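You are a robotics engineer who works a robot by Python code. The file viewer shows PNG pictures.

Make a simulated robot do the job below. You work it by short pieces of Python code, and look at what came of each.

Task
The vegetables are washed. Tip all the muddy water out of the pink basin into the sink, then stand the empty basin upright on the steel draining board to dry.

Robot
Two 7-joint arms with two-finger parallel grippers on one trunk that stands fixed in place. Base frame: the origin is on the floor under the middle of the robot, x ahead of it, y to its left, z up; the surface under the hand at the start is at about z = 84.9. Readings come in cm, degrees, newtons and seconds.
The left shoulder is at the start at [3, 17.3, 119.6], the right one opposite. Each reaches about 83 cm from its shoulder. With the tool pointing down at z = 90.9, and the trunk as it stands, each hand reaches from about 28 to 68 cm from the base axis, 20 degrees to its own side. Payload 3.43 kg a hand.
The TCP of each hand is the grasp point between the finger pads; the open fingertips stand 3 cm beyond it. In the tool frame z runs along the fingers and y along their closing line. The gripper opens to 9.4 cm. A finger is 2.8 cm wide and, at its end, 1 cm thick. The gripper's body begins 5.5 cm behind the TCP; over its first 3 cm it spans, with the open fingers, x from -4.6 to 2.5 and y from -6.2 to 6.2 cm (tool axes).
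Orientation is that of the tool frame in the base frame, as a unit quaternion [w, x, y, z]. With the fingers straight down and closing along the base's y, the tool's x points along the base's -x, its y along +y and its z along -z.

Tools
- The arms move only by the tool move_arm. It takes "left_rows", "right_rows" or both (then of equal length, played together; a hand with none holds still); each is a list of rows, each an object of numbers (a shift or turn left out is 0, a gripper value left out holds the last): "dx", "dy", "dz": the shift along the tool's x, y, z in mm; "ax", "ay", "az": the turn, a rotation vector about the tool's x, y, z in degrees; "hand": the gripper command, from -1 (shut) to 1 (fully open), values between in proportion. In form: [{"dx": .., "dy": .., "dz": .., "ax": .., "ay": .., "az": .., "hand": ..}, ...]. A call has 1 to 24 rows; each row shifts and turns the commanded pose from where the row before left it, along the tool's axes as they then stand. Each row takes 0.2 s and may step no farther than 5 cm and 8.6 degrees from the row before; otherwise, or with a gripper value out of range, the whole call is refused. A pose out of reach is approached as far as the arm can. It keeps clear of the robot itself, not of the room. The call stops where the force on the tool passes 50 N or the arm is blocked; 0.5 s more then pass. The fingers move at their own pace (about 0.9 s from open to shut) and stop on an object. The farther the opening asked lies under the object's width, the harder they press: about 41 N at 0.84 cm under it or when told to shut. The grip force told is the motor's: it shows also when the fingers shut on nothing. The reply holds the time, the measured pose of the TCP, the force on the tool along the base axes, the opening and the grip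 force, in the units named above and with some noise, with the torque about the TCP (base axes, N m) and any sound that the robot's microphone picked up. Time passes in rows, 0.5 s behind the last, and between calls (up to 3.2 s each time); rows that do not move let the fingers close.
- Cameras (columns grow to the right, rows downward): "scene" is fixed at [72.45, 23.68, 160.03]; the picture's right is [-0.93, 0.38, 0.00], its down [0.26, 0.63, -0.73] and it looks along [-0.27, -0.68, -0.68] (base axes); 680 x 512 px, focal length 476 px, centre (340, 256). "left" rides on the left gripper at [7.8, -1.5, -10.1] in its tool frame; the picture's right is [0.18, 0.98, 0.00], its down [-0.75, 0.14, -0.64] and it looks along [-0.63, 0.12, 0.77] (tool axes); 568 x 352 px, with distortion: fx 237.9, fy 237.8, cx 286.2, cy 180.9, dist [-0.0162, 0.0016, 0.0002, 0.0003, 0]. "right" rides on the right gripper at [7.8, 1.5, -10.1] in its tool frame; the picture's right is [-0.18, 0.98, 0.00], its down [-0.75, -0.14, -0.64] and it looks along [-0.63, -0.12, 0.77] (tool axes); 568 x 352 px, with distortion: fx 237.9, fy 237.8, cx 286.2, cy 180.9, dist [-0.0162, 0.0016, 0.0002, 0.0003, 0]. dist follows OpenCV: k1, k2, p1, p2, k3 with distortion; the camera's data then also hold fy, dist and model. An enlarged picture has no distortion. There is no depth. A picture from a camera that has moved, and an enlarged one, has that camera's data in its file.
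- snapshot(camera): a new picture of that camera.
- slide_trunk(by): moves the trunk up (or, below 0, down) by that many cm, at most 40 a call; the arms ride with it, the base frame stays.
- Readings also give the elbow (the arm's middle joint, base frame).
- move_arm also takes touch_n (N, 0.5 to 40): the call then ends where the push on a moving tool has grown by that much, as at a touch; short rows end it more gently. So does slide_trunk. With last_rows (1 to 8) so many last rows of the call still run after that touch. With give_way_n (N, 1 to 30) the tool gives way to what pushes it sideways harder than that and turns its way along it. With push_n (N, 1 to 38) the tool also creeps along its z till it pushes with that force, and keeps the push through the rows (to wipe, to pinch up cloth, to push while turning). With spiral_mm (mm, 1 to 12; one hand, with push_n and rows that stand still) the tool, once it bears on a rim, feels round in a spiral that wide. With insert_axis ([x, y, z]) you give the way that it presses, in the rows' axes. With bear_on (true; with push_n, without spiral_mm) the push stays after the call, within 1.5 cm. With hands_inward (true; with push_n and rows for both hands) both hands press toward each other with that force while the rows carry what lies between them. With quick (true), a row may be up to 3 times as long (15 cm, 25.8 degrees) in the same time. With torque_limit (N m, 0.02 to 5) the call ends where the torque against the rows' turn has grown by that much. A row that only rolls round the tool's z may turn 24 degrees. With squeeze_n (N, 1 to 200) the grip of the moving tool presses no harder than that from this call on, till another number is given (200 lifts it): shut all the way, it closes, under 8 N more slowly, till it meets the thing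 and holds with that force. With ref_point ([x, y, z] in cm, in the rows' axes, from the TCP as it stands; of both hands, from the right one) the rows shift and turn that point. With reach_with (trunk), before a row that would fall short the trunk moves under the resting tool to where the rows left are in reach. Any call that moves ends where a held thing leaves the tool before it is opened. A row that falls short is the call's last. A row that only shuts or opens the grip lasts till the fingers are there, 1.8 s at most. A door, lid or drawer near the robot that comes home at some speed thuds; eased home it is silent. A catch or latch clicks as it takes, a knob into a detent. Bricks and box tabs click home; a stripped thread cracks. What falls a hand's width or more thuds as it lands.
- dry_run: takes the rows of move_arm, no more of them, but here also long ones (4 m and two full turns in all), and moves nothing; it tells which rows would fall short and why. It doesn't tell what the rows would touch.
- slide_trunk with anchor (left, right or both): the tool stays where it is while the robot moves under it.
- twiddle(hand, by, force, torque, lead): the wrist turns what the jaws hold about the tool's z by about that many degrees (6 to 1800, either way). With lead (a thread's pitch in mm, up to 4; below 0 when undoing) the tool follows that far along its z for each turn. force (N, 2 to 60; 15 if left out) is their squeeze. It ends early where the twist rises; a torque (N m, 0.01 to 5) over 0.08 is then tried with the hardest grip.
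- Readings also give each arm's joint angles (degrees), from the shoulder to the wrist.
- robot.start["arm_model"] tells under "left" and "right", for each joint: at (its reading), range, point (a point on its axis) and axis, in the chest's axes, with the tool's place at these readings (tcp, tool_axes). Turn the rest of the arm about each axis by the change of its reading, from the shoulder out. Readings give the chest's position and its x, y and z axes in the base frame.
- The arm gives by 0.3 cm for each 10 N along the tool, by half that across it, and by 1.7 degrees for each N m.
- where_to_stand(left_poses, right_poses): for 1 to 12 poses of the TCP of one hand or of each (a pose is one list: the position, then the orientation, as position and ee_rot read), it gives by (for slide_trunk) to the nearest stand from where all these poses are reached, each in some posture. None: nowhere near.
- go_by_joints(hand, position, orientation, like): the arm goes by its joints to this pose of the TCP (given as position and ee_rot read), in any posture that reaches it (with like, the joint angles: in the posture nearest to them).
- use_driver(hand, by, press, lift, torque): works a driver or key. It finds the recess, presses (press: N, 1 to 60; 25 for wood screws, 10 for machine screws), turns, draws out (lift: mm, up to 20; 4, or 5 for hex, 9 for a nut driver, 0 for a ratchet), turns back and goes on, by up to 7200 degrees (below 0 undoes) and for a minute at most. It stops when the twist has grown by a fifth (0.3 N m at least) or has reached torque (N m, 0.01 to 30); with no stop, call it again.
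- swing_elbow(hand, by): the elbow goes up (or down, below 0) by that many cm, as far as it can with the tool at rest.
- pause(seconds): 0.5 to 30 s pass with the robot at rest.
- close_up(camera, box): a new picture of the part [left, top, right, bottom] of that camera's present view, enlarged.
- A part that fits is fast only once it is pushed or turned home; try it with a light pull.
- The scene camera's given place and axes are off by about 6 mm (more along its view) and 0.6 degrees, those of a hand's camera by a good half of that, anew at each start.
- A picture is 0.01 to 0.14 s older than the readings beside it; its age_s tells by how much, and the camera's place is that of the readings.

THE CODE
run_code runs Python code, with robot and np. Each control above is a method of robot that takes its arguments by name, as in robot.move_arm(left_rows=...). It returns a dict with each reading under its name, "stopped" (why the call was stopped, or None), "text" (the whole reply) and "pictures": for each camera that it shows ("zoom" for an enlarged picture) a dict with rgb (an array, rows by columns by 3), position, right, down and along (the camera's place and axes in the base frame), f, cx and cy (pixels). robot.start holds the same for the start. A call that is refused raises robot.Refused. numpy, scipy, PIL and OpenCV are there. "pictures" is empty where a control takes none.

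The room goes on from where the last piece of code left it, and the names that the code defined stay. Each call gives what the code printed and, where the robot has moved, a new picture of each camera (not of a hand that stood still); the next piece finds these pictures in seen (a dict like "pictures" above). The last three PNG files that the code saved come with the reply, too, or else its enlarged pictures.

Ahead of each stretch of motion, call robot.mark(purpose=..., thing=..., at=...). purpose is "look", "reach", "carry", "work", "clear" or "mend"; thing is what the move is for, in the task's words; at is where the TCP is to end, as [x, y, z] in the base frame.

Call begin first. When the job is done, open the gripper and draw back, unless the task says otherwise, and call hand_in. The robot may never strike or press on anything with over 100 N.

Request:
begin()

```text
The code runs in /workdir/runs/start0.
time_s: 0.0
left_position: [42.92, -1.86, 120.59]
left_ee_rot: [0.0, 0.0, 1.0, -0.001]
left_wrist_force: [-0.4, 0.1, -0.4]
left_torque: [-0.03, -0.01, 0.01]
left_width: 9.39
left_gripper_force: 0.1
left_joint angles: [-32.9, 31.6, -0.5, 88.9, -17.5, 71.4, 39.8]
left_elbow: [20.01, 16.21, 147.01]
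right_position: [35.39, -40.19, 112.06]
right_ee_rot: [0.0, 0.0, 1.0, 0.001]
right_wrist_force: [-0.6, 0.0, -0.2]
right_torque: [0.0, 0.02, -0.01]
right_width: 9.39
right_gripper_force: 0.1
right_joint angles: [28.9, 9.4, 1.3, 109.3, -22.3, 53.8, -15.6]
right_elbow: [10.75, -32.04, 147.52]
trunk travel left (down, up): [-31.3, 9.7]
chest position: [-0.06, 0.01, 119.63]
chest axes: [[1.0, 0.0002, 0.0], [-0.0002, 1.0, 0.0], [0.0, 0.0, 1.0]]
at 0 s; pictures: scene, right, left
```

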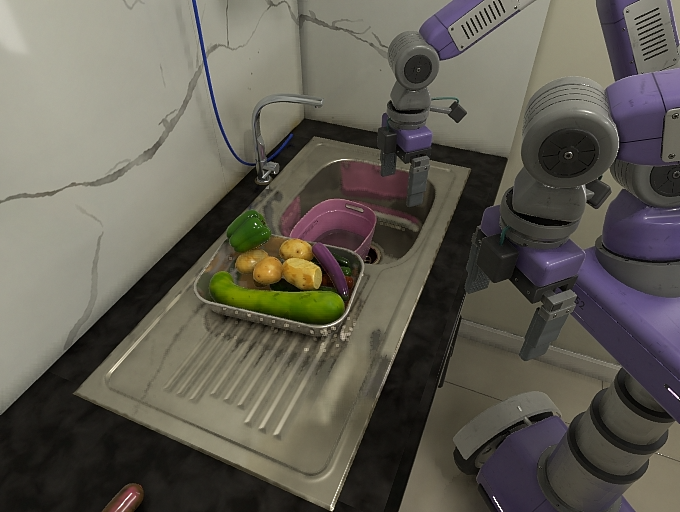

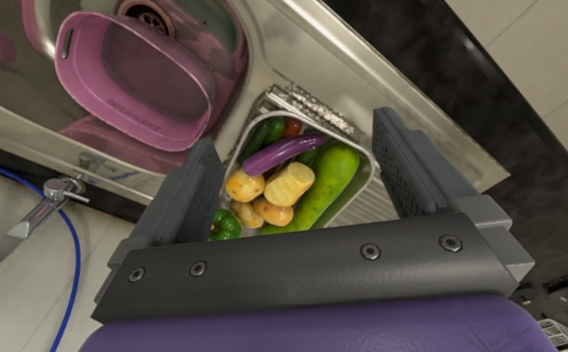

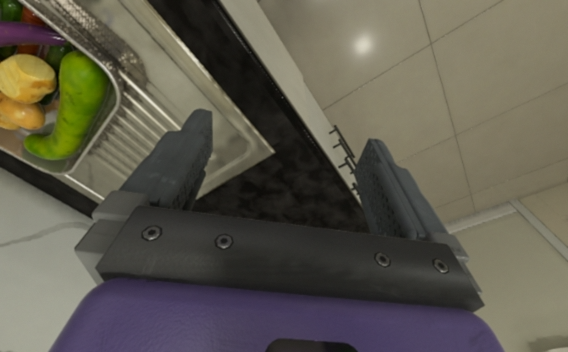

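```python
import pickle
print(robot.start.keys())
for k,p in robot.start['pictures'].items():
    print(k,{a:b for a,b in p.items() if a!='rgb'})
print(robot.start['arm_model'])
z1=robot.close_up(camera='scene',box=[260,150,440,285])
z2=robot.close_up(camera='right',box=[20,0,290,190])
z3=robot.close_up(camera='scene',box=[60,200,440,512])
for z in (z1,z2,z3):
    print({a:b for a,b in z['pictures']['zoom'].items() if a!='rgb'}, z['pictures']['zoom']['rgb'].shape)
```

```text
dict_keys(['stopped', 'text', 'time_s', 'left_position', 'left_ee_rot', 'left_wrist_force', 'left_torque', 'left_width', 'left_gripper_force', 'left_joint angles', 'left_elbow', 'right_position', 'right_ee_rot', 'right_wrist_force', 'right_torque', 'right_width', 'right_gripper_force', 'right_joint angles', 'right_elbow', 'trunk travel left (down, up)', 'chest position', 'chest axes', 'pictures', 'arm_model'])
scene {'position': array([ 72.45,  23.68, 160.03]), 'right': array([-0.9266,  0.3759,  0.    ]), 'down': array([ 0.2566,  0.6324, -0.7309]), 'along': array([-0.2748, -0.6773, -0.6825]), 'f': 476.4, 'cx': 340.0, 'cy': 256.0, 'age_s': 0.026}
right {'position': array([ 27.58, -38.77, 122.21]), 'right': array([ 1.813e-01,  9.834e-01, -7.000e-04]), 'down': array([ 0.7523, -0.1383,  0.6441]), 'along': array([ 0.6334, -0.1173, -0.765 ]), 'f': 237.9, 'cx': 286.2, 'cy': 180.9, 'fy': 237.8, 'dist': array([-0.0162,  0.0016,  0.0002,  0.0003,  0.    ]), 'model': 'radial', 'age_s': 0.036}
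left {'position': array([ 35.18,  -3.3 , 130.7 ]), 'right': array([-1.841e-01,  9.829e-01,  6.000e-04]), 'down': array([0.7532, 0.1407, 0.6426]), 'along': array([ 0.6315,  0.1187, -0.7662]), 'f': 237.9, 'cx': 286.2, 'cy': 180.9, 'fy': 237.8, 'dist': array([-0.0162,  0.0016,  0.0002,  0.0003,  0.    ]), 'model': 'radial', 'age_s': 0.032}
{'left': {'at': [-32.94, 31.58, -0.55, 88.95, -17.48, 71.37, 39.81], 'range': [[-129.0, 129.0], [-84.0, 118.0], [-147.0, 147.0], [2.0, 147.0], [-164.0, 164.0], [-115.0, 115.0], [-172.0, 172.0]], 'point': [[3.0, 11.92, -14.85], [3.0, 17.34, 0.0], [7.25, 17.58, 8.69], [19.73, 15.98, 27.76], [28.17, 10.34, 27.93], [42.91, -1.94, 21.46], [42.91, -1.94, 14.46]], 'axis': [[0.0, 0.3429, 0.9394], [0.5437, 0.7884, -0.2878], [-0.4395, -0.0247, -0.8979], [0.5369, 0.7942, -0.2846], [-0.7281, 0.6066, 0.3193], [0.6401, 0.7683, 0.0], [-0.0001, 0.0, 1.0]], 'slides': [False, False, False, False, False, False, False], 'tcp': [42.91, -1.94, 0.96], 'tool_axes': [[-1.0, -0.0002, -0.0001], [-0.0002, 1.0, 0.0], [0.0001, 0.0, -1.0]]}, 'right': {'at': [28.89, 9.38, 1.31, 109.28, -22.32, 53.81, -15.6], 'range': [[-129.0, 129.0], [-84.0, 118.0], [-147.0, 147.0], [2.0, 147.0], [-164.0, 164.0], [-115.0, 115.0], [-172.0, 172.0]], 'point': [[3.0, -11.92, -14.85], [3.0, -17.34, 0.0], [4.38, -21.33, 8.7], [10.7, -31.96, 27.91], [19.62, -35.84, 24.95], [35.38, -40.21, 13.03], [35.39, -40.2, 6.03]], 'axis': [[0.0, 0.3429, -0.9394], [0.4832, 0.8224, 0.3002], [0.1427, -0.4123, 0.8998], [0.4633, 0.8312, 0.3074], [0.7785, -0.216, -0.5893], [0.2678, 0.9635, 0.0007], [0.0015, 0.0003, -1.0]], 'slides': [False, False, False, False, False, False, False], 'tcp': [35.41, -40.2, -7.47], 'tool_axes': [[-1.0, -0.0011, -0.0015], [-0.0011, 1.0, 0.0002], [0.0015, 0.0003, -1.0]]}}
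{'position': array([ 72.45,  23.68, 160.03]), 'right': array([-0.9266,  0.3759,  0.    ]), 'down': array([ 0.2566,  0.6324, -0.7309]), 'along': array([-0.2748, -0.6773, -0.6825]), 'f': 1799.6, 'cx': 302.2, 'cy': 401.4, 'age_s': 0.026} (512, 680, 3)
{'position': array([ 27.58, -38.77, 122.21]), 'right': array([ 1.813e-01,  9.834e-01, -7.000e-04]), 'down': array([ 0.7523, -0.1383,  0.6441]), 'along': array([ 0.6334, -0.1173, -0.765 ]), 'f': 427.7, 'cx': 526.3, 'cy': 334.3, 'age_s': 0.036} (351, 568, 3)
{'position': array([ 72.45,  23.68, 160.03]), 'right': array([-0.9266,  0.3759,  0.    ]), 'down': array([ 0.2566,  0.6324, -0.7309]), 'along': array([-0.2748, -0.6773, -0.6825]), 'f': 781.7, 'cx': 487.7, 'cy': 91.9, 'age_s': 0.026} (512, 680, 3)
at 0 s; pictures: 002_zoom.png, 003_zoom.png, 004_zoom.png
```

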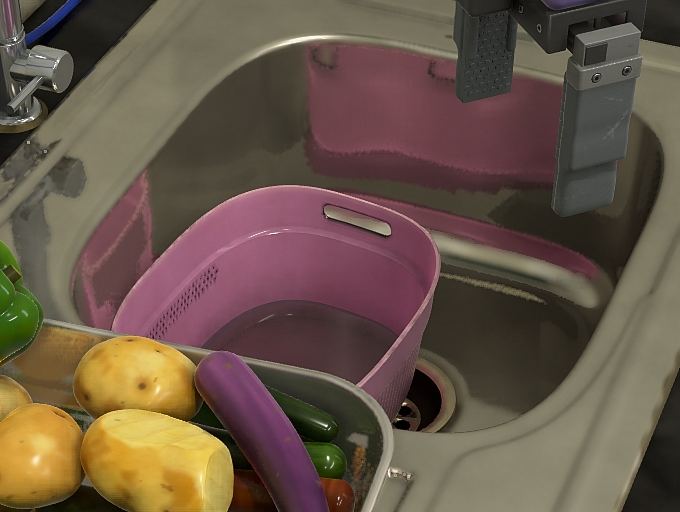

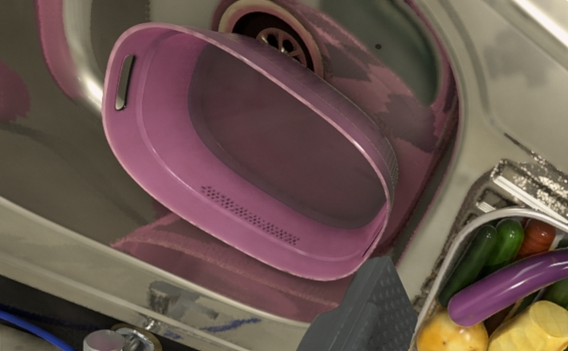

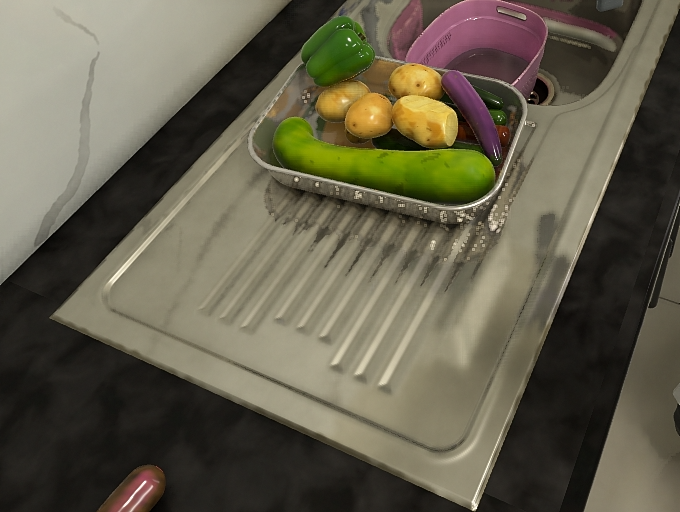

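```python
import cv2
from scipy.spatial.transform import Rotation as Rot
from PIL import Image
np.set_printoptions(precision=2,suppress=True,linewidth=150)
def ray(p,u,v):
    if 'dist' in p and p['dist'] is not None:
        K=np.array([[p['f'],0,p['cx']],[0,p.get('fy',p['f']),p['cy']],[0,0,1]])
        x,y=cv2.undistortPoints(np.array([[[u,v]]],float),K,np.array(p['dist'],float))[0,0]
    else:
        x=(u-p['cx'])/p['f'];y=(v-p['cy'])/p['f']
    d=x*np.array(p['right'])+y*np.array(p['down'])+np.array(p['along'])
    return np.array(p['position'],float),d/np.linalg.norm(d)
def onz(p,u,v,z):
    o,d=ray(p,u,v);return o+d*(z-o[2])/d[2]
def proj(p,X):
    X=np.atleast_2d(X)-np.array(p['position'])
    c=np.stack([X@np.array(p['right']),X@np.array(p['down']),X@np.array(p['along'])],1)
    x=c[:,0]/c[:,2];y=c[:,1]/c[:,2]
    if 'dist' in p and p['dist'] is not None:
        k1,k2,p1,p2,k3=p['dist'];r2=x*x+y*y;s=1+k1*r2+k2*r2*r2+k3*r2**3
        x,y=x*s+2*p1*x*y+p2*(r2+2*x*x),y*s+p1*(r2+2*y*y)+2*p2*x*y
    return np.stack([x*p['f']+p['cx'],y*p.get('fy',p['f'])+p['cy']],1)
def tri(*obs):
    A=np.zeros((3,3));b=np.zeros(3);rs=[]
    for p,u,v in obs:
        o,d=ray(p,u,v);M=np.eye(3)-np.outer(d,d);A+=M;b+=M@o;rs.append((o,M))
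    X=np.linalg.solve(A,b);return X,[round(float(np.linalg.norm(M@(X-o))),2) for o,M in rs]
S0=robot.start['pictures']['scene'];R0=robot.start['pictures']['right'];L0=robot.start['pictures']['left']
Z1=z1['pictures']['zoom'];Z2=z2['pictures']['zoom'];Z3=z3['pictures']['zoom']
print('board front-left corner',tri((Z3,476,509),(L0,275,152),(R0,510,174)))
print('slot mid',tri((Z1,357,220),(Z2,125,82)))
print('slot ends',tri((Z1,324,209),(Z2,119,110)),tri((Z1,390,230),(Z2,132,55)))
for n,(u,v) in dict(bl=(75,394),fl=(333,510),fr=(470,168),br=(314,137)).items(): print(n,onz(S0,u,v,85.2))
def ortho(p,z,x0,x1,y0,y1,s=8):
    xs=np.arange(x1,x0,-1/s);ys=np.arange(y1,y0,-1/s)
    X,Y=np.meshgrid(xs,ys,indexing='ij')
    uv=proj(p,np.stack([X.ravel(),Y.ravel(),np.full(X.size,z)],1)).astype(np.float32)
    im=cv2.remap(p['rgb'],uv[:,0].reshape(X.shape),uv[:,1].reshape(X.shape),cv2.INTER_CUBIC)
    im=np.ascontiguousarray(im)
    for x in range(int(np.ceil(x0/10)*10),int(x1)+1,10):
        r=int((x1-x)*s);cv2.line(im,(0,r),(im.shape[1],r),(0,255,255),1);cv2.putText(im,str(x),(2,r-2),0,0.4,(255,255,0),1)
    for y in range(int(np.ceil(y0/10)*10),int(y1)+1,10):
        c=int((y1-y)*s);cv2.line(im,(c,0),(c,im.shape[0]),(0,255,255),1);cv2.putText(im,str(y),(c+2,12),0,0.4,(255,255,0),1)
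    return im
Image.fromarray(ortho(S0,85.2,0,110,-110,10)).save('ortho.png')
```

```text
board front-left corner (array([64.06, -0.35, 85.82]), [0.23, 0.24, 0.15])
slot mid (array([ 28.13, -75.37,  77.89]), [0.45, 0.45])
slot ends (array([ 30.01, -77.38,  78.14]), [0.51, 0.51]) (array([ 26.44, -73.11,  78.02]), [0.43, 0.43])
bl [ 98.81 -35.17  85.2 ]
fl [63.77 -0.44 85.2 ]
fr [ -6.15 -70.84  85.2 ]
br [  29.29 -104.41   85.2 ]
at 0 s; pictures: ortho.png
```

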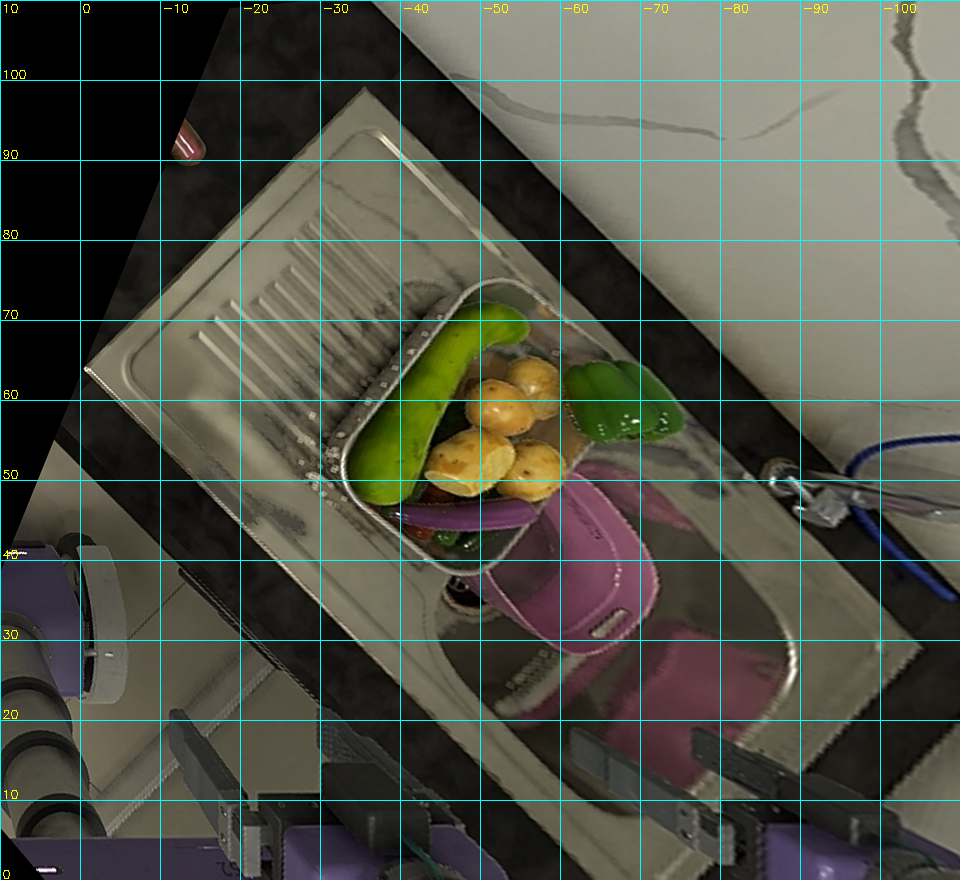

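```python
def cu(cam,box):
    return robot.close_up(camera=cam,box=box)['pictures']['zoom']
Z4=cu('scene',[280,180,392,264])
Z5=cu('right',[40,0,280,149])
Z6=cu('scene',[215,70,385,198])
Z7=cu('right',[0,140,200,290])
Z8=cu('right',[190,80,420,240])
def up(p,s,name):
    im=cv2.resize(p['rgb'],None,fx=s,fy=s,interpolation=cv2.INTER_CUBIC);Image.fromarray(im).save(name)
up(Z4,1.5,'a.png');up(Z5,2,'b.png')
Image.fromarray(np.vstack([Z6['rgb'][:,:568],np.pad(Z7['rgb'],((0,0),(0,568-Z7['rgb'].shape[1]),(0,0)))])).save('c.png')
print(Z4['rgb'].shape,Z5['rgb'].shape,Z6['rgb'].shape,Z7['rgb'].shape)
```

```text
(512, 680, 3) (351, 568, 3) (512, 680, 3) (351, 568, 3)
at 0 s; pictures: a.png, b.png, c.png
```

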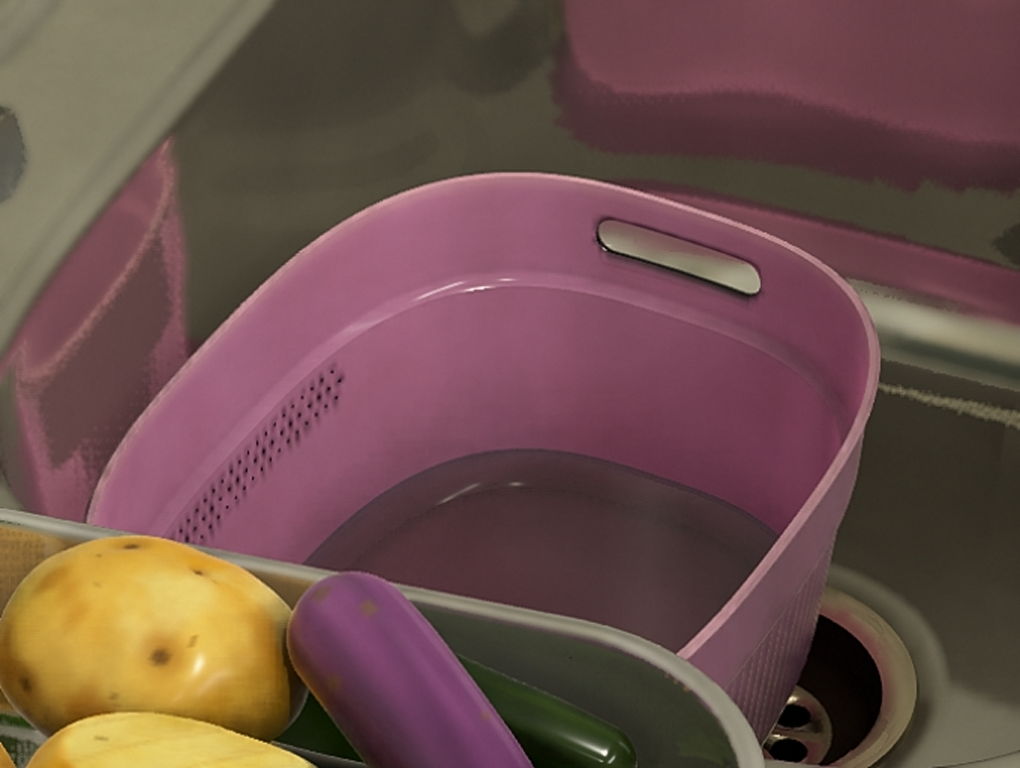

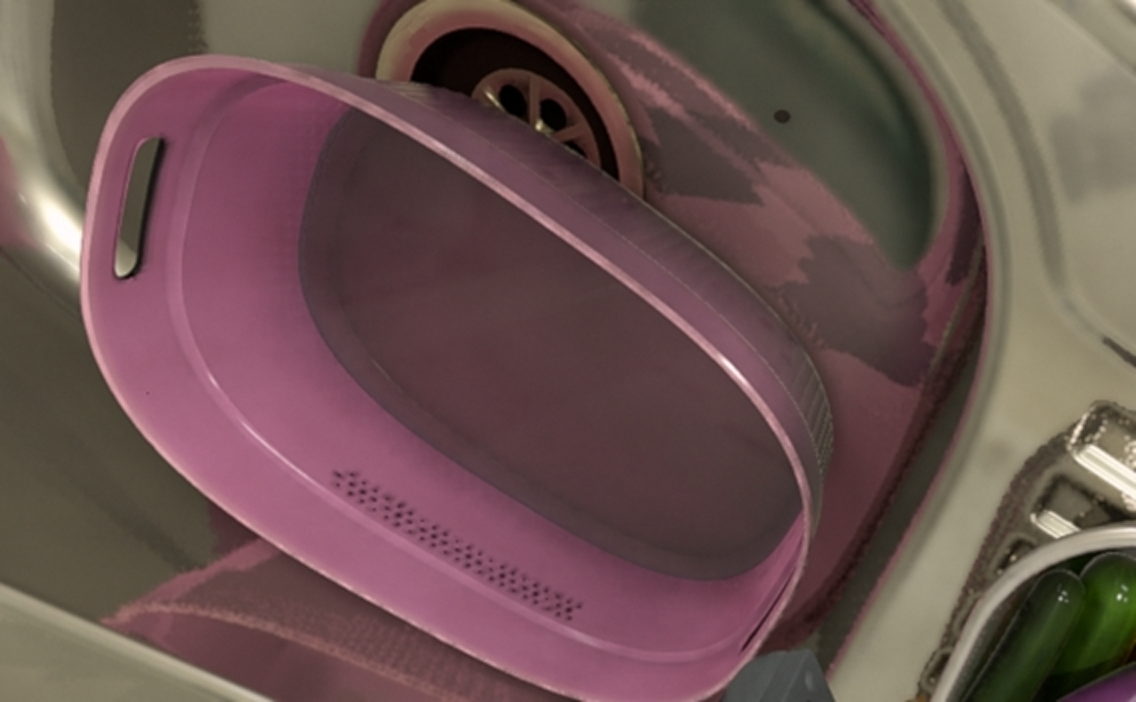

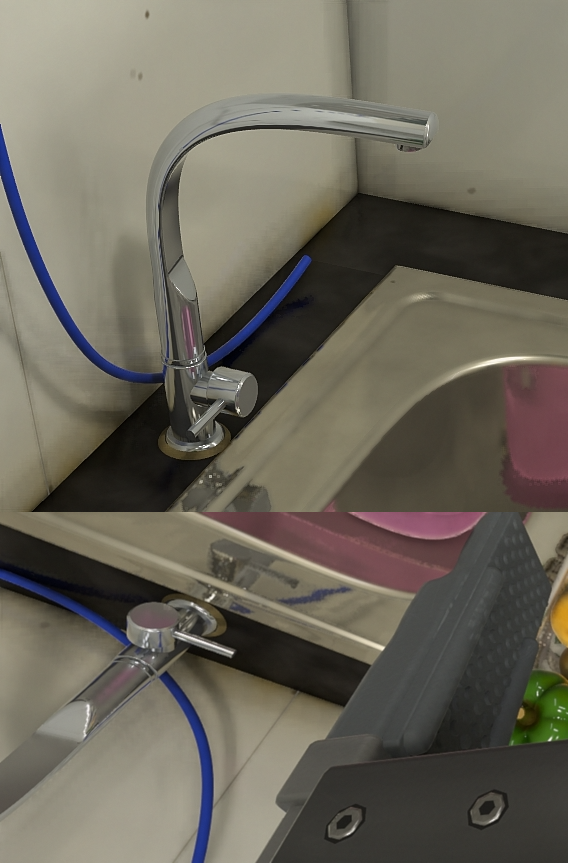

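```python
from scipy.optimize import least_squares
ea=np.array([1,1,0])/2**.5; eb=np.array([1,-1,0])/2**.5
def ab(X): X=np.array(X);return np.array([X@ea,X@eb,X[2]])
def W(a,b,z): return a*ea+b*eb+np.array([0,0,z])
def sup(par,N=720):
    cx,cy,z,yaw,A,B,n=par
    t=np.linspace(0,2*np.pi,N);r=(np.abs(np.cos(t)/A)**n+np.abs(np.sin(t)/B)**n)**(-1/n)
    x=r*np.cos(t);y=r*np.sin(t);c,s=np.cos(np.radians(yaw)),np.sin(np.radians(yaw))
    return np.stack([cx+c*x-s*y,cy+s*x+c*y,np.full(N,z)],1)
def dpoly(P,q):
    a=P[:-1];b=P[1:];d=b-a;t=np.clip(((q-a)*d).sum(1)/((d*d).sum(1)+1e-12),0,1)
    e=q-(a+t[:,None]*d);n=np.linalg.norm(e,axis=1);i=n.argmin();return n[i]*np.sign(d[i,0]*e[i,1]-d[i,1]*e[i,0])
rimS=np.array([(87,518),(101,472),(140,415),(190,357),(250,295),(310,243),(370,207),(440,181),(520,172),(600,181),(680,202),(760,232),(830,268),(868,312),(881,360),(872,405),(845,455),(800,522),(750,590),(692,655)])/1.5
rimR=np.array([(215,55),(160,66),(115,105),(92,170),(81,260),(84,325),(110,390),(160,455),(230,515),(310,570),(400,622),(500,672),(720,688),(770,630),(805,560),(810,505),(795,450),(750,385),(680,318),(600,258),(500,185),(400,120),(300,72)])/2
def fit(obs,x0,fix={}):
    idx=[i for i in range(7) if i not in fix]
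    def full(x):
        p=np.array(x0,float);p[idx]=x
        for k,v in fix.items():p[k]=v
        return p
    def f(x):
        P=sup(full(x));r=[]
        for p,pts in obs:
            uv=proj(p,P);sc=np.linalg.norm(P.mean(0)-p['position'])/p['f']
            r+= [dpoly(uv,q)*sc for q in pts]
        return np.array(r)
    s=least_squares(f,np.array(x0,float)[idx]);return full(s.x),np.sqrt(np.mean(s.fun**2))
rim,e=fit([(Z4,rimS),(Z5,rimR)],[37,-67,80,45,13,9,3.5]);print('rim',rim,e,ab(rim[:3]))
wS=np.array([(307,560),(350,518),(400,483),(460,457),(530,448),(600,456),(670,480),(730,505),(775,533)])/1.5
wR=np.array([(345,112),(318,155),(303,210),(299,270),(315,330),(360,390),(430,448),(520,502),(600,546),(680,576),(740,576),(785,540)])/2
wat,e=fit([(Z4,wS),(Z5,wR)],[37,-67,72,45,11,7,3.5]);print('water',wat,e)
print('drain',tri((Z4,775/1.5,730/1.5),(Z5,538/2,125/2)))
print('tap base',tri((Z6,195,440),(Z7,194,615-512)))
print('tap knob',tri((Z6,247,396),(Z7,152,616-512)))
print('tap lever',tri((Z6,191,432),(Z7,235,653-512)))
print('tap V',tri((Z6,182,258),(Z7,40,730-512)))
up(Z8,2,'a.png')
Z9=cu('scene',[185,200,375,342]);up(Z9,1.5,'b.png')
Z10=cu('left',[0,0,290,200]);up(Z10,2,'c.png')
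```

```text
rim [ 37.44 -67.66  79.69  40.88  12.69   9.62   2.79] 0.4119275775607336 [-21.36  74.32  79.69]
water [ 37.76 -68.13  68.79  37.84  11.51   8.35   3.11] 0.3266152771627436
drain (array([ 28.67, -66.12,  65.74]), [0.5, 0.5])
tap base (array([ 50.41, -87.11,  85.75]), [0.42, 0.42])
tap knob (array([ 47.08, -84.32,  90.21]), [0.45, 0.45])
tap lever (array([ 51.79, -80.98,  90.37]), [0.26, 0.26])
tap V (array([ 49.45, -87.98,  98.89]), [0.28, 0.28])
at 0 s; pictures: a.png, b.png, c.png
```

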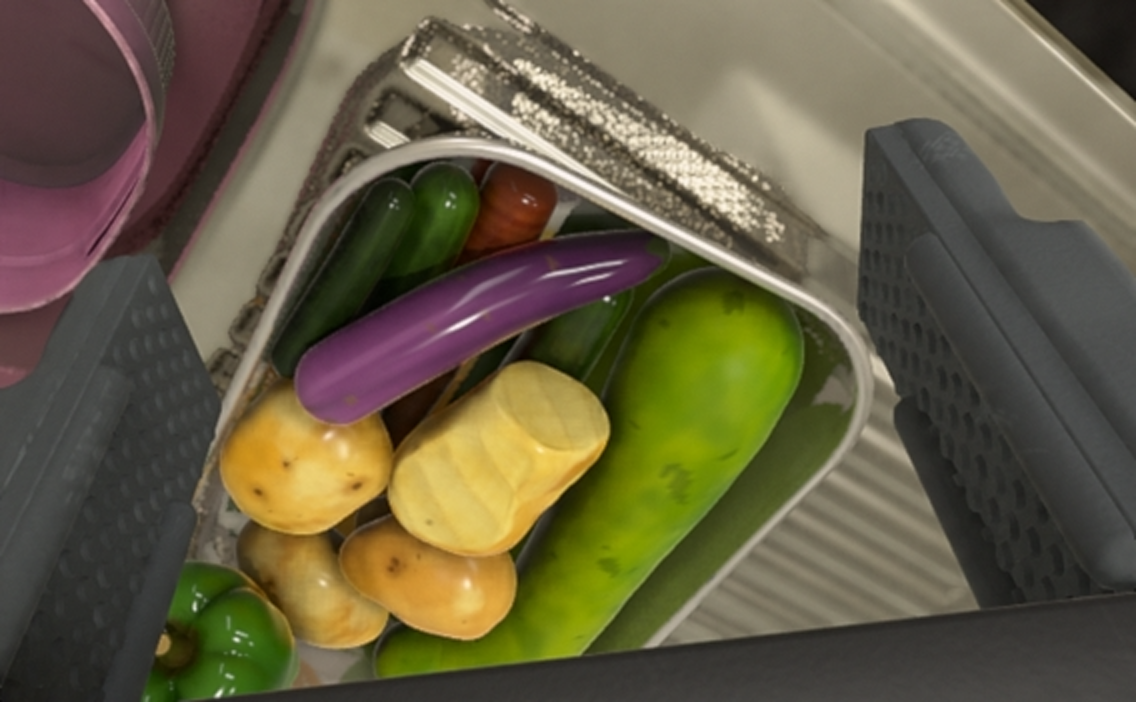

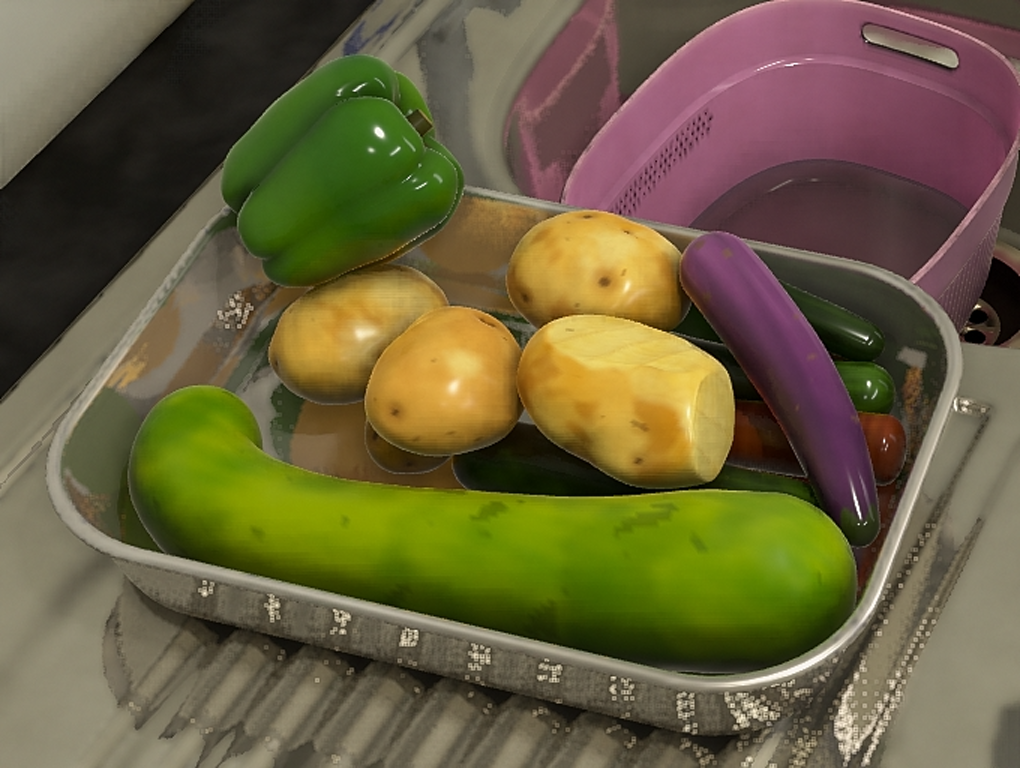

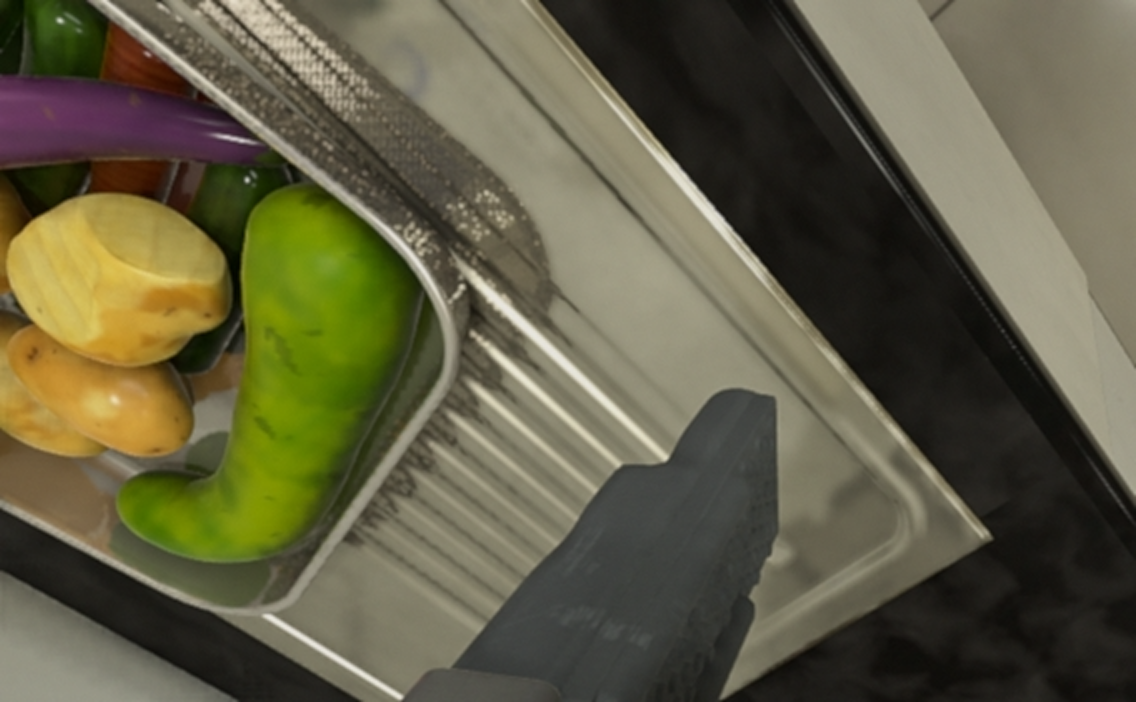

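```python
def adj(p,d):
    q=dict(p);R=Rot.from_rotvec(np.radians(d[3:6])).as_matrix()
    q['position']=np.array(p['position'])+d[:3]
    for k in('right','down','along'):q[k]=R@np.array(p[k])
    return q
colS=np.array([(230,212),(180,268),(120,350),(72,415),(53,465),(62,510),(100,542),(200,572),(350,606),(500,640),(650,674),(730,685),(800,668),(850,630),(885,560),(920,470),(950,390),(955,345),(935,305),(880,274),(800,254),(550,206),(480,192)])/1.5
colR=np.array([(215,450),(245,375),(285,280),(325,205),(380,163),(450,146),(520,156),(600,193),(700,245),(800,295),(850,340),(866,390),(848,445),(790,505),(720,575),(660,640)])/2
colL=np.array([(130,20),(200,80),(300,160),(400,240),(445,305),(452,360),(425,420),(370,490),(310,570),(280,603),(240,611),(170,590),(80,543),(10,503)])/2
pts=[[('s',Z3,476,509),('l',Z10,991/2,539/2),('r',R0,510,174)],
[('s',Z4,598/1.5,233/1.5),('r',Z5,122/2,277/2)],[('s',Z4,762/1.5,281/1.5),('r',Z5,152/2,138/2)],
[('s',Z6,195,440),('r',Z7,194,615-512)],[('s',Z6,247,396),('r',Z7,152,616-512)],[('s',Z6,191,432),('r',Z7,235,653-512)],
[('s',Z9,606/1.5,281/1.5),('r',Z8,356/2,486/2)],
[('s',Z9,862/1.5,540/1.5),('r',Z8,666/2,247/2),('l',Z10,283/2,160/2)],
[('s',Z4,338/1.5,377/1.5),('r',Z5,342/2,482/2)]]
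def res(x):
    D=dict(s=x[0:6],r=x[6:12],l=x[12:18]);r=[]
    r+=list(x[0:3]/0.6)+list(x[3:6]/0.4)+list(x[6:9]/0.25)+list(x[9:12]/0.25)+list(x[12:15]/0.25)+list(x[15:18]/0.25)
    for par,obs in ((x[18:25],[('s',Z4,rimS),('r',Z5,rimR)]),(x[25:32],[('s',Z4,wS),('r',Z5,wR)]),(x[32:39],[('s',Z9,colS),('r',Z8,colR),('l',Z10,colL)])):
        P=sup(par,360)
        for c,p,q in obs:
            p=adj(p,D[c]);uv=proj(p,P);sc=np.linalg.norm(P.mean(0)-p['position'])/p['f']
            r+=[dpoly(uv,k)*sc/0.15 for k in q]
    for i,ob in enumerate(pts):
        o=[(adj(p,D[c]),u,v) for c,p,u,v in ob];X,_=tri(*o)
        for p,u,v in o:
            r+=list((proj(p,X)[0]-[u,v])*np.linalg.norm(X-p['position'])/p['f']/0.15)
        if i==0:r.append((X[2]-85.1)/0.2)
    return np.array(r)
x0=np.r_[np.zeros(18),rim,wat,[58,-43,92,-45,16,11,6]]
s=least_squares(res,x0,loss='soft_l1');x=s.x
print(x[:18].reshape(3,6));print('rim',x[18:25],ab(x[18:21]));print('water',x[25:32]);print('col',x[32:39],ab(x[32:35]));print(np.sqrt(np.mean(s.fun**2)))
D=dict(s=x[0:6],r=x[6:12],l=x[12:18]);rim=x[18:25];wat=x[25:32];col=x[32:39]
for ob in pts:
    X,e=tri(*[(adj(p,D[c]),u,v) for c,p,u,v in ob]);print(X,ab(X),e)
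print('drain',tri((adj(Z4,D['s']),775/1.5,730/1.5),(adj(Z5,D['r']),538/2,125/2)))
def orthoab(p,z,a0,a1,b0,b1,s=9):
    bs=np.arange(b1,b0,-1/s);as_=np.arange(a1,a0,-1/s)
    B,A=np.meshgrid(bs,as_,indexing='ij')
    P=A.ravel()[:,None]*ea+B.ravel()[:,None]*eb+[0,0,z]
    uv=proj(p,P).astype(np.float32)
    uv[(P-p['position'])@p['along']<5]=-10
    im=np.ascontiguousarray(cv2.remap(p['rgb'],uv[:,0].reshape(A.shape),uv[:,1].reshape(A.shape),cv2.INTER_CUBIC))
    for x in range(int(np.ceil(b0/10)*10),int(b1)+1,10):
        r=int((b1-x)*s);cv2.line(im,(0,r),(im.shape[1],r),(0,255,255),1);cv2.putText(im,str(x),(2,r-2),0,0.4,(255,255,0),1)
    for y in range(int(np.ceil(a0/10)*10),int(a1)+1,10):
        c=int((a1-y)*s);cv2.line(im,(c,0),(c,im.shape[0]),(0,255,255),1);cv2.putText(im,str(y),(c+2,12),0,0.4,(255,255,0),1)
    return im
Image.fromarray(orthoab(adj(S0,D['s']),85,-70,55,35,105)).save('a.png')
Image.fromarray(orthoab(adj(R0,D['r']),85,-70,55,35,105)).save('b.png')
Image.fromarray(orthoab(adj(Z2,D['r']),rim[2],-40,0,58,90,22)).save('c.png')
```

```text
code4:8: RuntimeWarning: overflow encountered in power
  t=np.linspace(0,2*np.pi,N);r=(np.abs(np.cos(t)/A)**n+np.abs(np.sin(t)/B)**n)**(-1/n)
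code4:8: RuntimeWarning: divide by zero encountered in power
  t=np.linspace(0,2*np.pi,N);r=(np.abs(np.cos(t)/A)**n+np.abs(np.sin(t)/B)**n)**(-1/n)
code4:9: RuntimeWarning: invalid value encountered in multiply
  x=r*np.cos(t);y=r*np.sin(t);c,s=np.cos(np.radians(yaw)),np.sin(np.radians(yaw))
code4:10: RuntimeWarning: invalid value encountered in subtract
  return np.stack([cx+c*x-s*y,cy+s*x+c*y,np.full(N,z)],1)
code4:10: RuntimeWarning: invalid value encountered in add
  return np.stack([cx+c*x-s*y,cy+s*x+c*y,np.full(N,z)],1)
[[ 0.59  0.37 -0.19 -0.4  -0.06  0.08]
 [ 0.13 -0.05 -0.34  0.01  0.03 -0.31]
 [-0.29 -0.01  0.05 -0.33  0.07  0.09]]
rim [ 37.78 -68.36  78.93  40.08  12.85   9.8    2.93] [-21.63  75.05  78.93]
water [ 37.85 -68.24  69.1   41.6   11.36   8.09   2.94]
col [ 58.45 -45.43  90.28 -38.68  15.95  11.32   5.31] [ 9.21 73.45 90.28]
0.648896902482946
[64.51 -0.56 85.24] [45.22 46.01 85.24] [0.01, 0.02, 0.02]
[ 30.12 -78.66  77.13] [-34.32  76.91  77.13] [0.04, 0.04]
[ 26.53 -73.91  77.5 ] [-33.5   71.02  77.5 ] [0.01, 0.01]
[ 50.86 -88.75  84.84] [-26.79  98.72  84.84] [0.01, 0.01]
[ 47.48 -85.92  89.34] [-27.18  94.33  89.34] [0.05, 0.05]
[ 52.28 -82.38  89.59] [-21.29  95.22  89.59] [0.14, 0.14]
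[ 53.52 -48.83  92.06] [ 3.32 72.37 92.06] [0.05, 0.05]
[ 48.02 -35.86  87.96] [ 8.6  59.31 87.96] [0.15, 0.27, 0.4]
[ 39.25 -77.91  74.56] [-27.34  82.85  74.56] [0.0, 0.0]
drain (array([ 28.95, -66.55,  65.51]), [0.02, 0.02])
at 0 s; pictures: a.png, b.png, c.png
```

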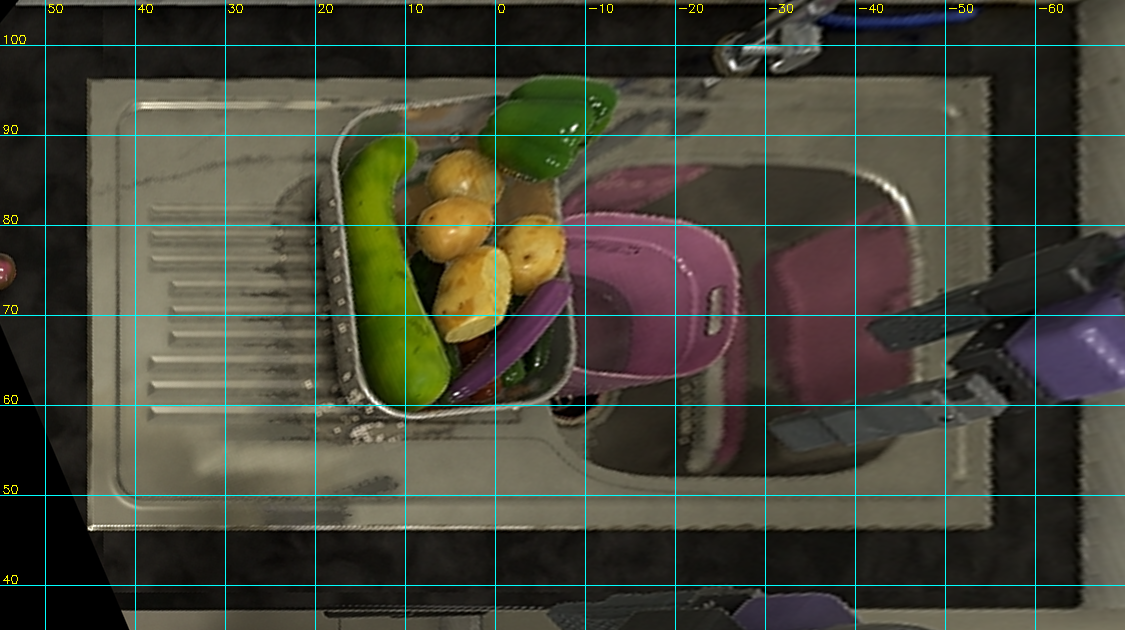

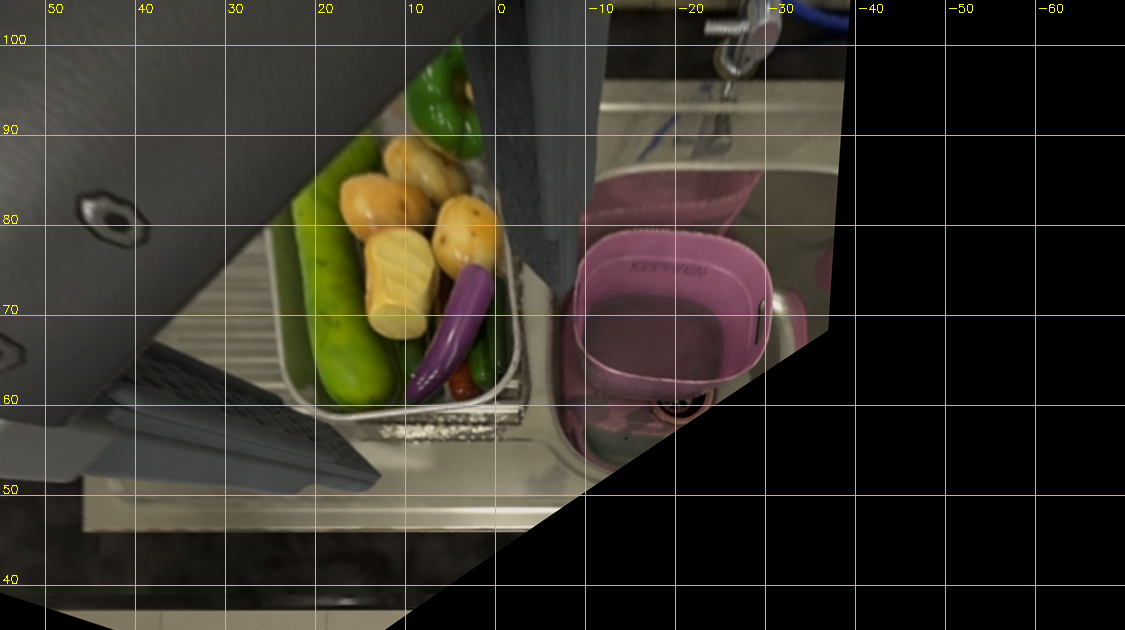

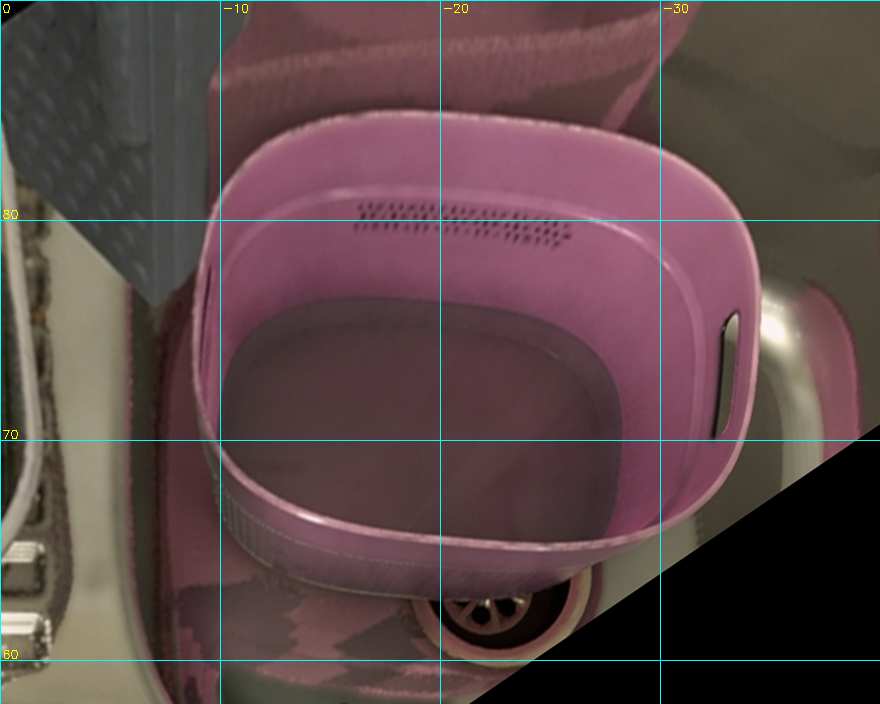

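```python
def onplane(p,u,v,n,c):
    o,d=ray(p,u,v);return o+d*(c-o@n)/(d@n)
Z6a=adj(Z6,D['s'])
for uv in [(436,130),(410,150),(300,112),(220,112),(168,170),(182,258)]:
    print(uv,[ab(onplane(Z6a,*uv,ea,a)) for a in(-22,-26.8,-32)])
Z7a=adj(Z7,D['r'])
for uv in [(0,790-512),(68,728-512),(135,668-512)]:
    print(uv,[ab(onplane(Z7a,*uv,ea,a)) for a in(-26.8,)])
M=robot.start['arm_model']['right']
q0=np.array(M['at']);PT=np.array(M['point']);AX=np.array(M['axis']);RG=np.array(M['range'])
def fk(q,chest=np.array([-0.06,0.01,119.63])):
    R=np.eye(3);t=np.zeros(3);P=[]
    for i in range(7):
        P.append(R@PT[i]+t+chest)
        Ri=Rot.from_rotvec(AX[i]/np.linalg.norm(AX[i])*np.radians(q[i]-q0[i])).as_matrix()
        t=t+R@(PT[i]-Ri@PT[i]);R=R@Ri
    return R@np.array(M['tcp'])+t+chest,R@np.array(M['tool_axes']).T,np.array(P)
def ik(p,R,qs,chest=np.array([-0.06,0.01,119.63])):
    def f(q):
        a,b,_=fk(q,chest);return np.r_[a-p,Rot.from_matrix(b@R.T).as_rotvec()*40,(q-qs)*0.003]
    s=least_squares(f,np.clip(qs,RG[:,0]+2.1,RG[:,1]-2.1),bounds=(RG[:,0]+2,RG[:,1]-2));return s.x,np.linalg.norm(s.fun[:6])
print(fk(q0))
# drain flange -> sink floor height
fS=np.array([(830,590),(870,610),(900,645),(916,690),(908,730),(885,760)])/1.5
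fR=np.array([(378,70),(392,32),(425,5),(530,8),(580,48),(620,100),(642,160)])/2
dr,e=fit([(adj(Z4,D['s']),fS),(adj(Z5,D['r']),fR)],[29,-66.5,67,0,5,5,2],{3:0,6:2});print(dr,e,ab(dr[:3]))
# inner step line
sS=np.array([(165,512),(230,440),(300,370),(360,322),(430,292),(500,279),(580,283),(660,305),(740,333),(800,365),(838,405)])/1.5
sR=np.array([(240,88),(200,130),(180,200),(175,270),(186,335),(215,388),(260,440),(330,497),(420,560),(520,615),(600,646),(670,658),(720,645)])/2
st,e=fit([(adj(Z4,D['s']),sS),(adj(Z5,D['r']),sR)],[37.8,-68.3,75,40,12,9,3]);print(st,e)
```

```text
(436, 130) [array([-22.  ,  77.12, 113.57]), array([-26.8 ,  79.37, 111.12]), array([-32.  ,  81.81, 108.46])]
(410, 150) [array([-22.  ,  78.76, 112.11]), array([-26.8 ,  81.09, 109.58]), array([-32.  ,  83.63, 106.84])]
(300, 112) [array([-22.  ,  85.57, 113.14]), array([-26.8 ,  88.27, 110.66]), array([-32.  ,  91.19, 107.98])]
(220, 112) [array([-22.  ,  90.83, 112.23]), array([-26.8,  93.8, 109.7]), array([-32.  ,  97.02, 106.97])]
(168, 170) [array([-22.  ,  94.87, 107.91]), array([-26.8 ,  98.06, 105.16]), array([-32.  , 101.52, 102.18])]
(182, 258) [array([-22.  ,  94.68, 102.16]), array([-26.8 ,  97.86,  99.1 ]), array([-32.  , 101.31,  95.8 ])]
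(0, 278) [array([-26.8 ,  97.97, 102.72])]
(68, 216) [array([-26.8 ,  98.1 ,  97.74])]
(135, 156) [array([-26.8 ,  98.42,  91.62])]
(array([ 35.35, -40.19, 112.16]), array([[-1., -0.,  0.],
       [-0.,  1.,  0.],
       [-0.,  0., -1.]]), array([[  2.94, -11.91, 104.78],
       [  2.94, -17.33, 119.63],
       [  4.32, -21.32, 128.33],
       [ 10.64, -31.95, 147.54],
       [ 19.56, -35.83, 144.58],
       [ 35.32, -40.2 , 132.66],
       [ 35.33, -40.19, 125.66]]))
[ 29.45 -67.28  67.05   0.     5.14   5.4    2.  ] 0.06168566752995652 [-26.75  68.4   67.05]
[ 37.76 -68.21  75.33  39.34  12.27   9.36   2.71] 0.07110046936668271
at 0 s; pictures: none, as the robot has not moved
```

```python
def Rz(d):return Rot.from_euler('z',d,degrees=True).as_matrix()
def Ry(d):return Rot.from_euler('y',d,degrees=True).as_matrix()
def Rx(d):return Rot.from_euler('x',d,degrees=True).as_matrix()
def q2R(q):return Rot.from_quat([q[1],q[2],q[3],q[0]]).as_matrix()
def R2q(R):q=Rot.from_matrix(R).as_quat();return [q[3],q[0],q[1],q[2]]
RD=np.diag([-1.,1,-1])
def rows_from(p0,R0_,poses,hands=None):
    rows=[];p,R=np.array(p0,float),R0_
    for i,(pn,Rn) in enumerate(poses):
        d=R.T@(pn-p)*10;a=np.degrees(Rot.from_matrix(R.T@Rn).as_rotvec())
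        r=dict(dx=d[0],dy=d[1],dz=d[2],ax=a[0],ay=a[1],az=a[2]);r={k:float(v) for k,v in r.items()}
        if hands is not None and hands[i] is not None:r['hand']=float(hands[i])
        rows.append(r);p,R=pn,Rn
    return rows
pS=np.array(robot.start['right_position']);RS=q2R(robot.start['right_ee_rot'])
# basin frame: origin rim centre, x long axis (to the board), y to the robot, z up
def grasp(phi,dr=6): return np.array([0,9.5,-2.0]),Rx(-dr)@Ry(phi)@RD
def tool(c,Rb,g): return c+Rb@g[0],Rb@g[1]
c0=rim[:3].copy()
for phi in (15,22):
  g=grasp(phi);print('tool z in basin',g[1][:,2])
  pg,Rg=tool(c0,Rz(40),g)
  P=[(pg-Rg[:,2]*12,Rg),(pg,Rg)]
  for a,b,z,yaw,th in [(-22,60,83,40,0),(-21,58,88,40,40),(-21,57,93,38,75),(-22,57,96,36,95),(-23,57,100,35,115),(-20,57,103,45,55),(-16,57,110,60,0),(5,59,110,100,0),(22.5,69,105,135,0),(22.5,69,95,135,0)]:
      P.append((W(a,b,z),Rz(yaw)@Ry(-th)@g[1]))
  q=q0.copy()
  for p,R in P:
      q,e=ik(p,R,q);J=fk(q)[2];print(q.round(0),round(e,2),'elbow',ab(J[3]).round(0),'wrist',ab(J[5]).round(0))
  print(robot.dry_run(right_rows=rows_from(pS,RS,P))['text'])
```

```text
tool z in basin [-0.26 -0.1  -0.96]
[ 45.  47.  -5.  86. -47.  35. -49.] 0.0 elbow [-15.  44. 131.] wrist [-12.  63. 108.]
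[ 52.  65.  -5.  70. -48.  30. -52.] 0.0 elbow [-16.  46. 121.] wrist [-15.  64.  97.]
[ 47.  51. -13.  94. -52.  21. -44.] 0.0 elbow [-15.  45. 129.] wrist [-17.  58. 103.]
[101.  51.  45.  95. -28.  31. -92.] 0.0 elbow [-34.  34. 128.] wrist [-29.  55. 106.]
[ 119.   70.   67.   86.  -11.   55. -112.] 0.0 elbow [-40.  27. 119.] wrist [-38.  53. 103.]
[ 121.   81.   73.   78.   -2.   68. -116.] 0.0 elbow [-40.  25. 114.] wrist [-42.  52. 100.]
[ 120.   88.   79.   72.    7.   80. -115.] 0.0 elbow [-39.  25. 110.] wrist [-42.  51.  96.]
[119.  46.  71.  96. -16.  53. -99.] 0.0 elbow [-37.  28. 132.] wrist [-33.  55. 119.]
[ 96.  17.  65. 112. -59.  56. -60.] 0.0 elbow [-24.  30. 144.] wrist [-11.  54. 130.]
[ 62.  34.  62. 104. -72.  67. -72.] 0.0 elbow [-18.  39. 139.] wrist [  6.  53. 130.]
[  32.   64.   55.   55.  -79.   72. -119.] 0.01 elbow [ -3.  45. 126.] wrist [ 20.  64. 125.]
[  34.   73.   51.   55.  -84.   63. -116.] 0.0 elbow [ -3.  46. 121.] wrist [ 20.  64. 115.]
every row is in reach
tool z in basin [-0.37 -0.1  -0.92]
[ 39.  51.  -9.  84. -51.  39. -41.] 0.0 elbow [-11.  45. 130.] wrist [ -8.  64. 107.]
[ 47.  68.  -9.  68. -52.  34. -44.] 0.0 elbow [-13.  47. 120.] wrist [-13.  64.  96.]
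[ 41.  53. -18.  93. -57.  25. -35.] 0.0 elbow [-12.  45. 129.] wrist [-14.  59. 102.]
[ 95.  47.  39.  98. -34.  28. -82.] 0.0 elbow [-32.  36. 130.] wrist [-27.  55. 107.]
[ 118.   66.   66.   89.  -15.   50. -107.] 0.0 elbow [-40.  28. 121.] wrist [-37.  53. 105.]
[ 121.   77.   73.   81.   -6.   64. -112.] 0.0 elbow [-40.  25. 116.] wrist [-41.  52. 102.]
[ 122.   85.   79.   75.    3.   76. -113.] 0.0 elbow [-40.  24. 111.] wrist [-43.  52.  99.]
[118.  42.  70.  99. -20.  50. -94.] 0.0 elbow [-35.  29. 134.] wrist [-31.  55. 120.]
[ 92.  18.  64. 114. -68.  61. -52.] 0.0 elbow [-23.  31. 144.] wrist [ -9.  53. 129.]
[ 60.  34.  62. 108. -80.  69. -64.] 0.0 elbow [-18.  39. 139.] wrist [  8.  52. 129.]
[  35.   62.   55.   64.  -87.   67. -110.] 0.0 elbow [ -5.  45. 127.] wrist [ 21.  61. 124.]
[  36.   71.   50.   64.  -93.   59. -105.] 0.0 elbow [ -4.  46. 122.] wrist [ 21.  61. 114.]
every row is in reach
at 0 s; pictures: scene
```

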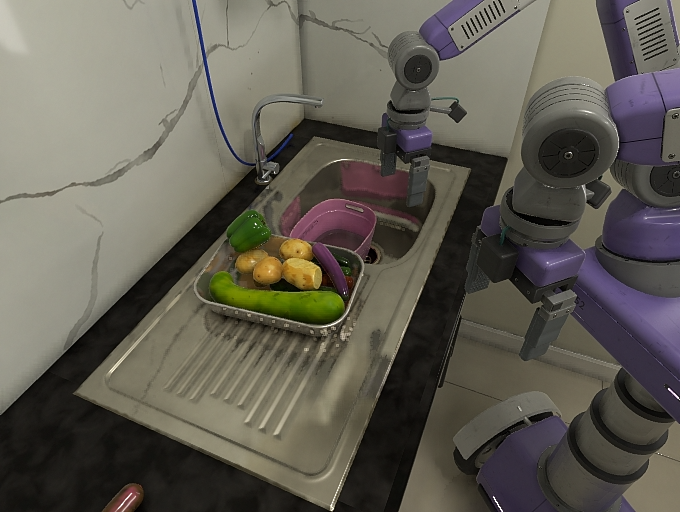

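```python
from scipy.spatial.transform import Slerp
def ss(t):return t*t*(3-2*t)
def slerp(A,B,t):return Slerp([0,1],Rot.from_matrix([A,B]))(np.clip(t,0,1)).as_matrix()
cur=dict(p=pS.copy(),R=RS.copy())
def go(poses,hands=None,show=True,**kw):
    rows=rows_from(cur['p'],cur['R'],poses,hands)
    r=robot.move_arm(right_rows=rows,**kw)
    if r['stopped']:
        cur['p']=np.array(r['right_position']);cur['R']=q2R(r['right_ee_rot'])
    else:
        cur['p'],cur['R']=poses[-1][0].copy(),poses[-1][1].copy()
    if show:
        print('\n'.join(l for l in r['text'].split('\n') if not l.startswith('left_') and not l.startswith('chest axes')))
        print('err',np.array(r['right_position'])-poses[-1][0],np.degrees(Rot.from_matrix(q2R(r['right_ee_rot'])@poses[-1][1].T).as_rotvec()))
    return r
g=grasp(15);pg,Rg=tool(c0,Rz(40),g)
pp=pg-Rg[:,2]*10
ctrl=pp-Rg[:,2]*16
N=13;P=[]
for i in range(1,N+1):
    t=ss(i/N);P.append(((1-t)**2*pS+2*t*(1-t)*ctrl+t*t*pp,slerp(RS,Rg,t)))
robot.mark(purpose='reach',thing='pink basin',at=[float(v) for v in pg])
r=go(P,[0.0]*N)
```

```text
time_s: 3.0
right_position: [33.14, -58.81, 86.63]
right_ee_rot: [-0.102, -0.332, 0.933, -0.093]
right_wrist_force: [0.1, -0.3, 0.5]
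right_torque: [-0.03, 0.0, 0.01]
right_width: 4.68
right_gripper_force: 0.1
right_joint angles: [44.4, 49.9, -8.5, 84.6, -43.5, 31.7, -51.8]
right_elbow: [22.08, -41.55, 129.71]
right joints allow a turn about the tool's z of: [300.0, -130.0]
trunk travel left (down, up): [-31.3, 9.7]
chest position: [-0.06, 0.01, 119.63]
err [ 0.14 -0.16  0.1 ] [ 0.14 -0.29 -0.01]
at 3 s; pictures: scene, right
```

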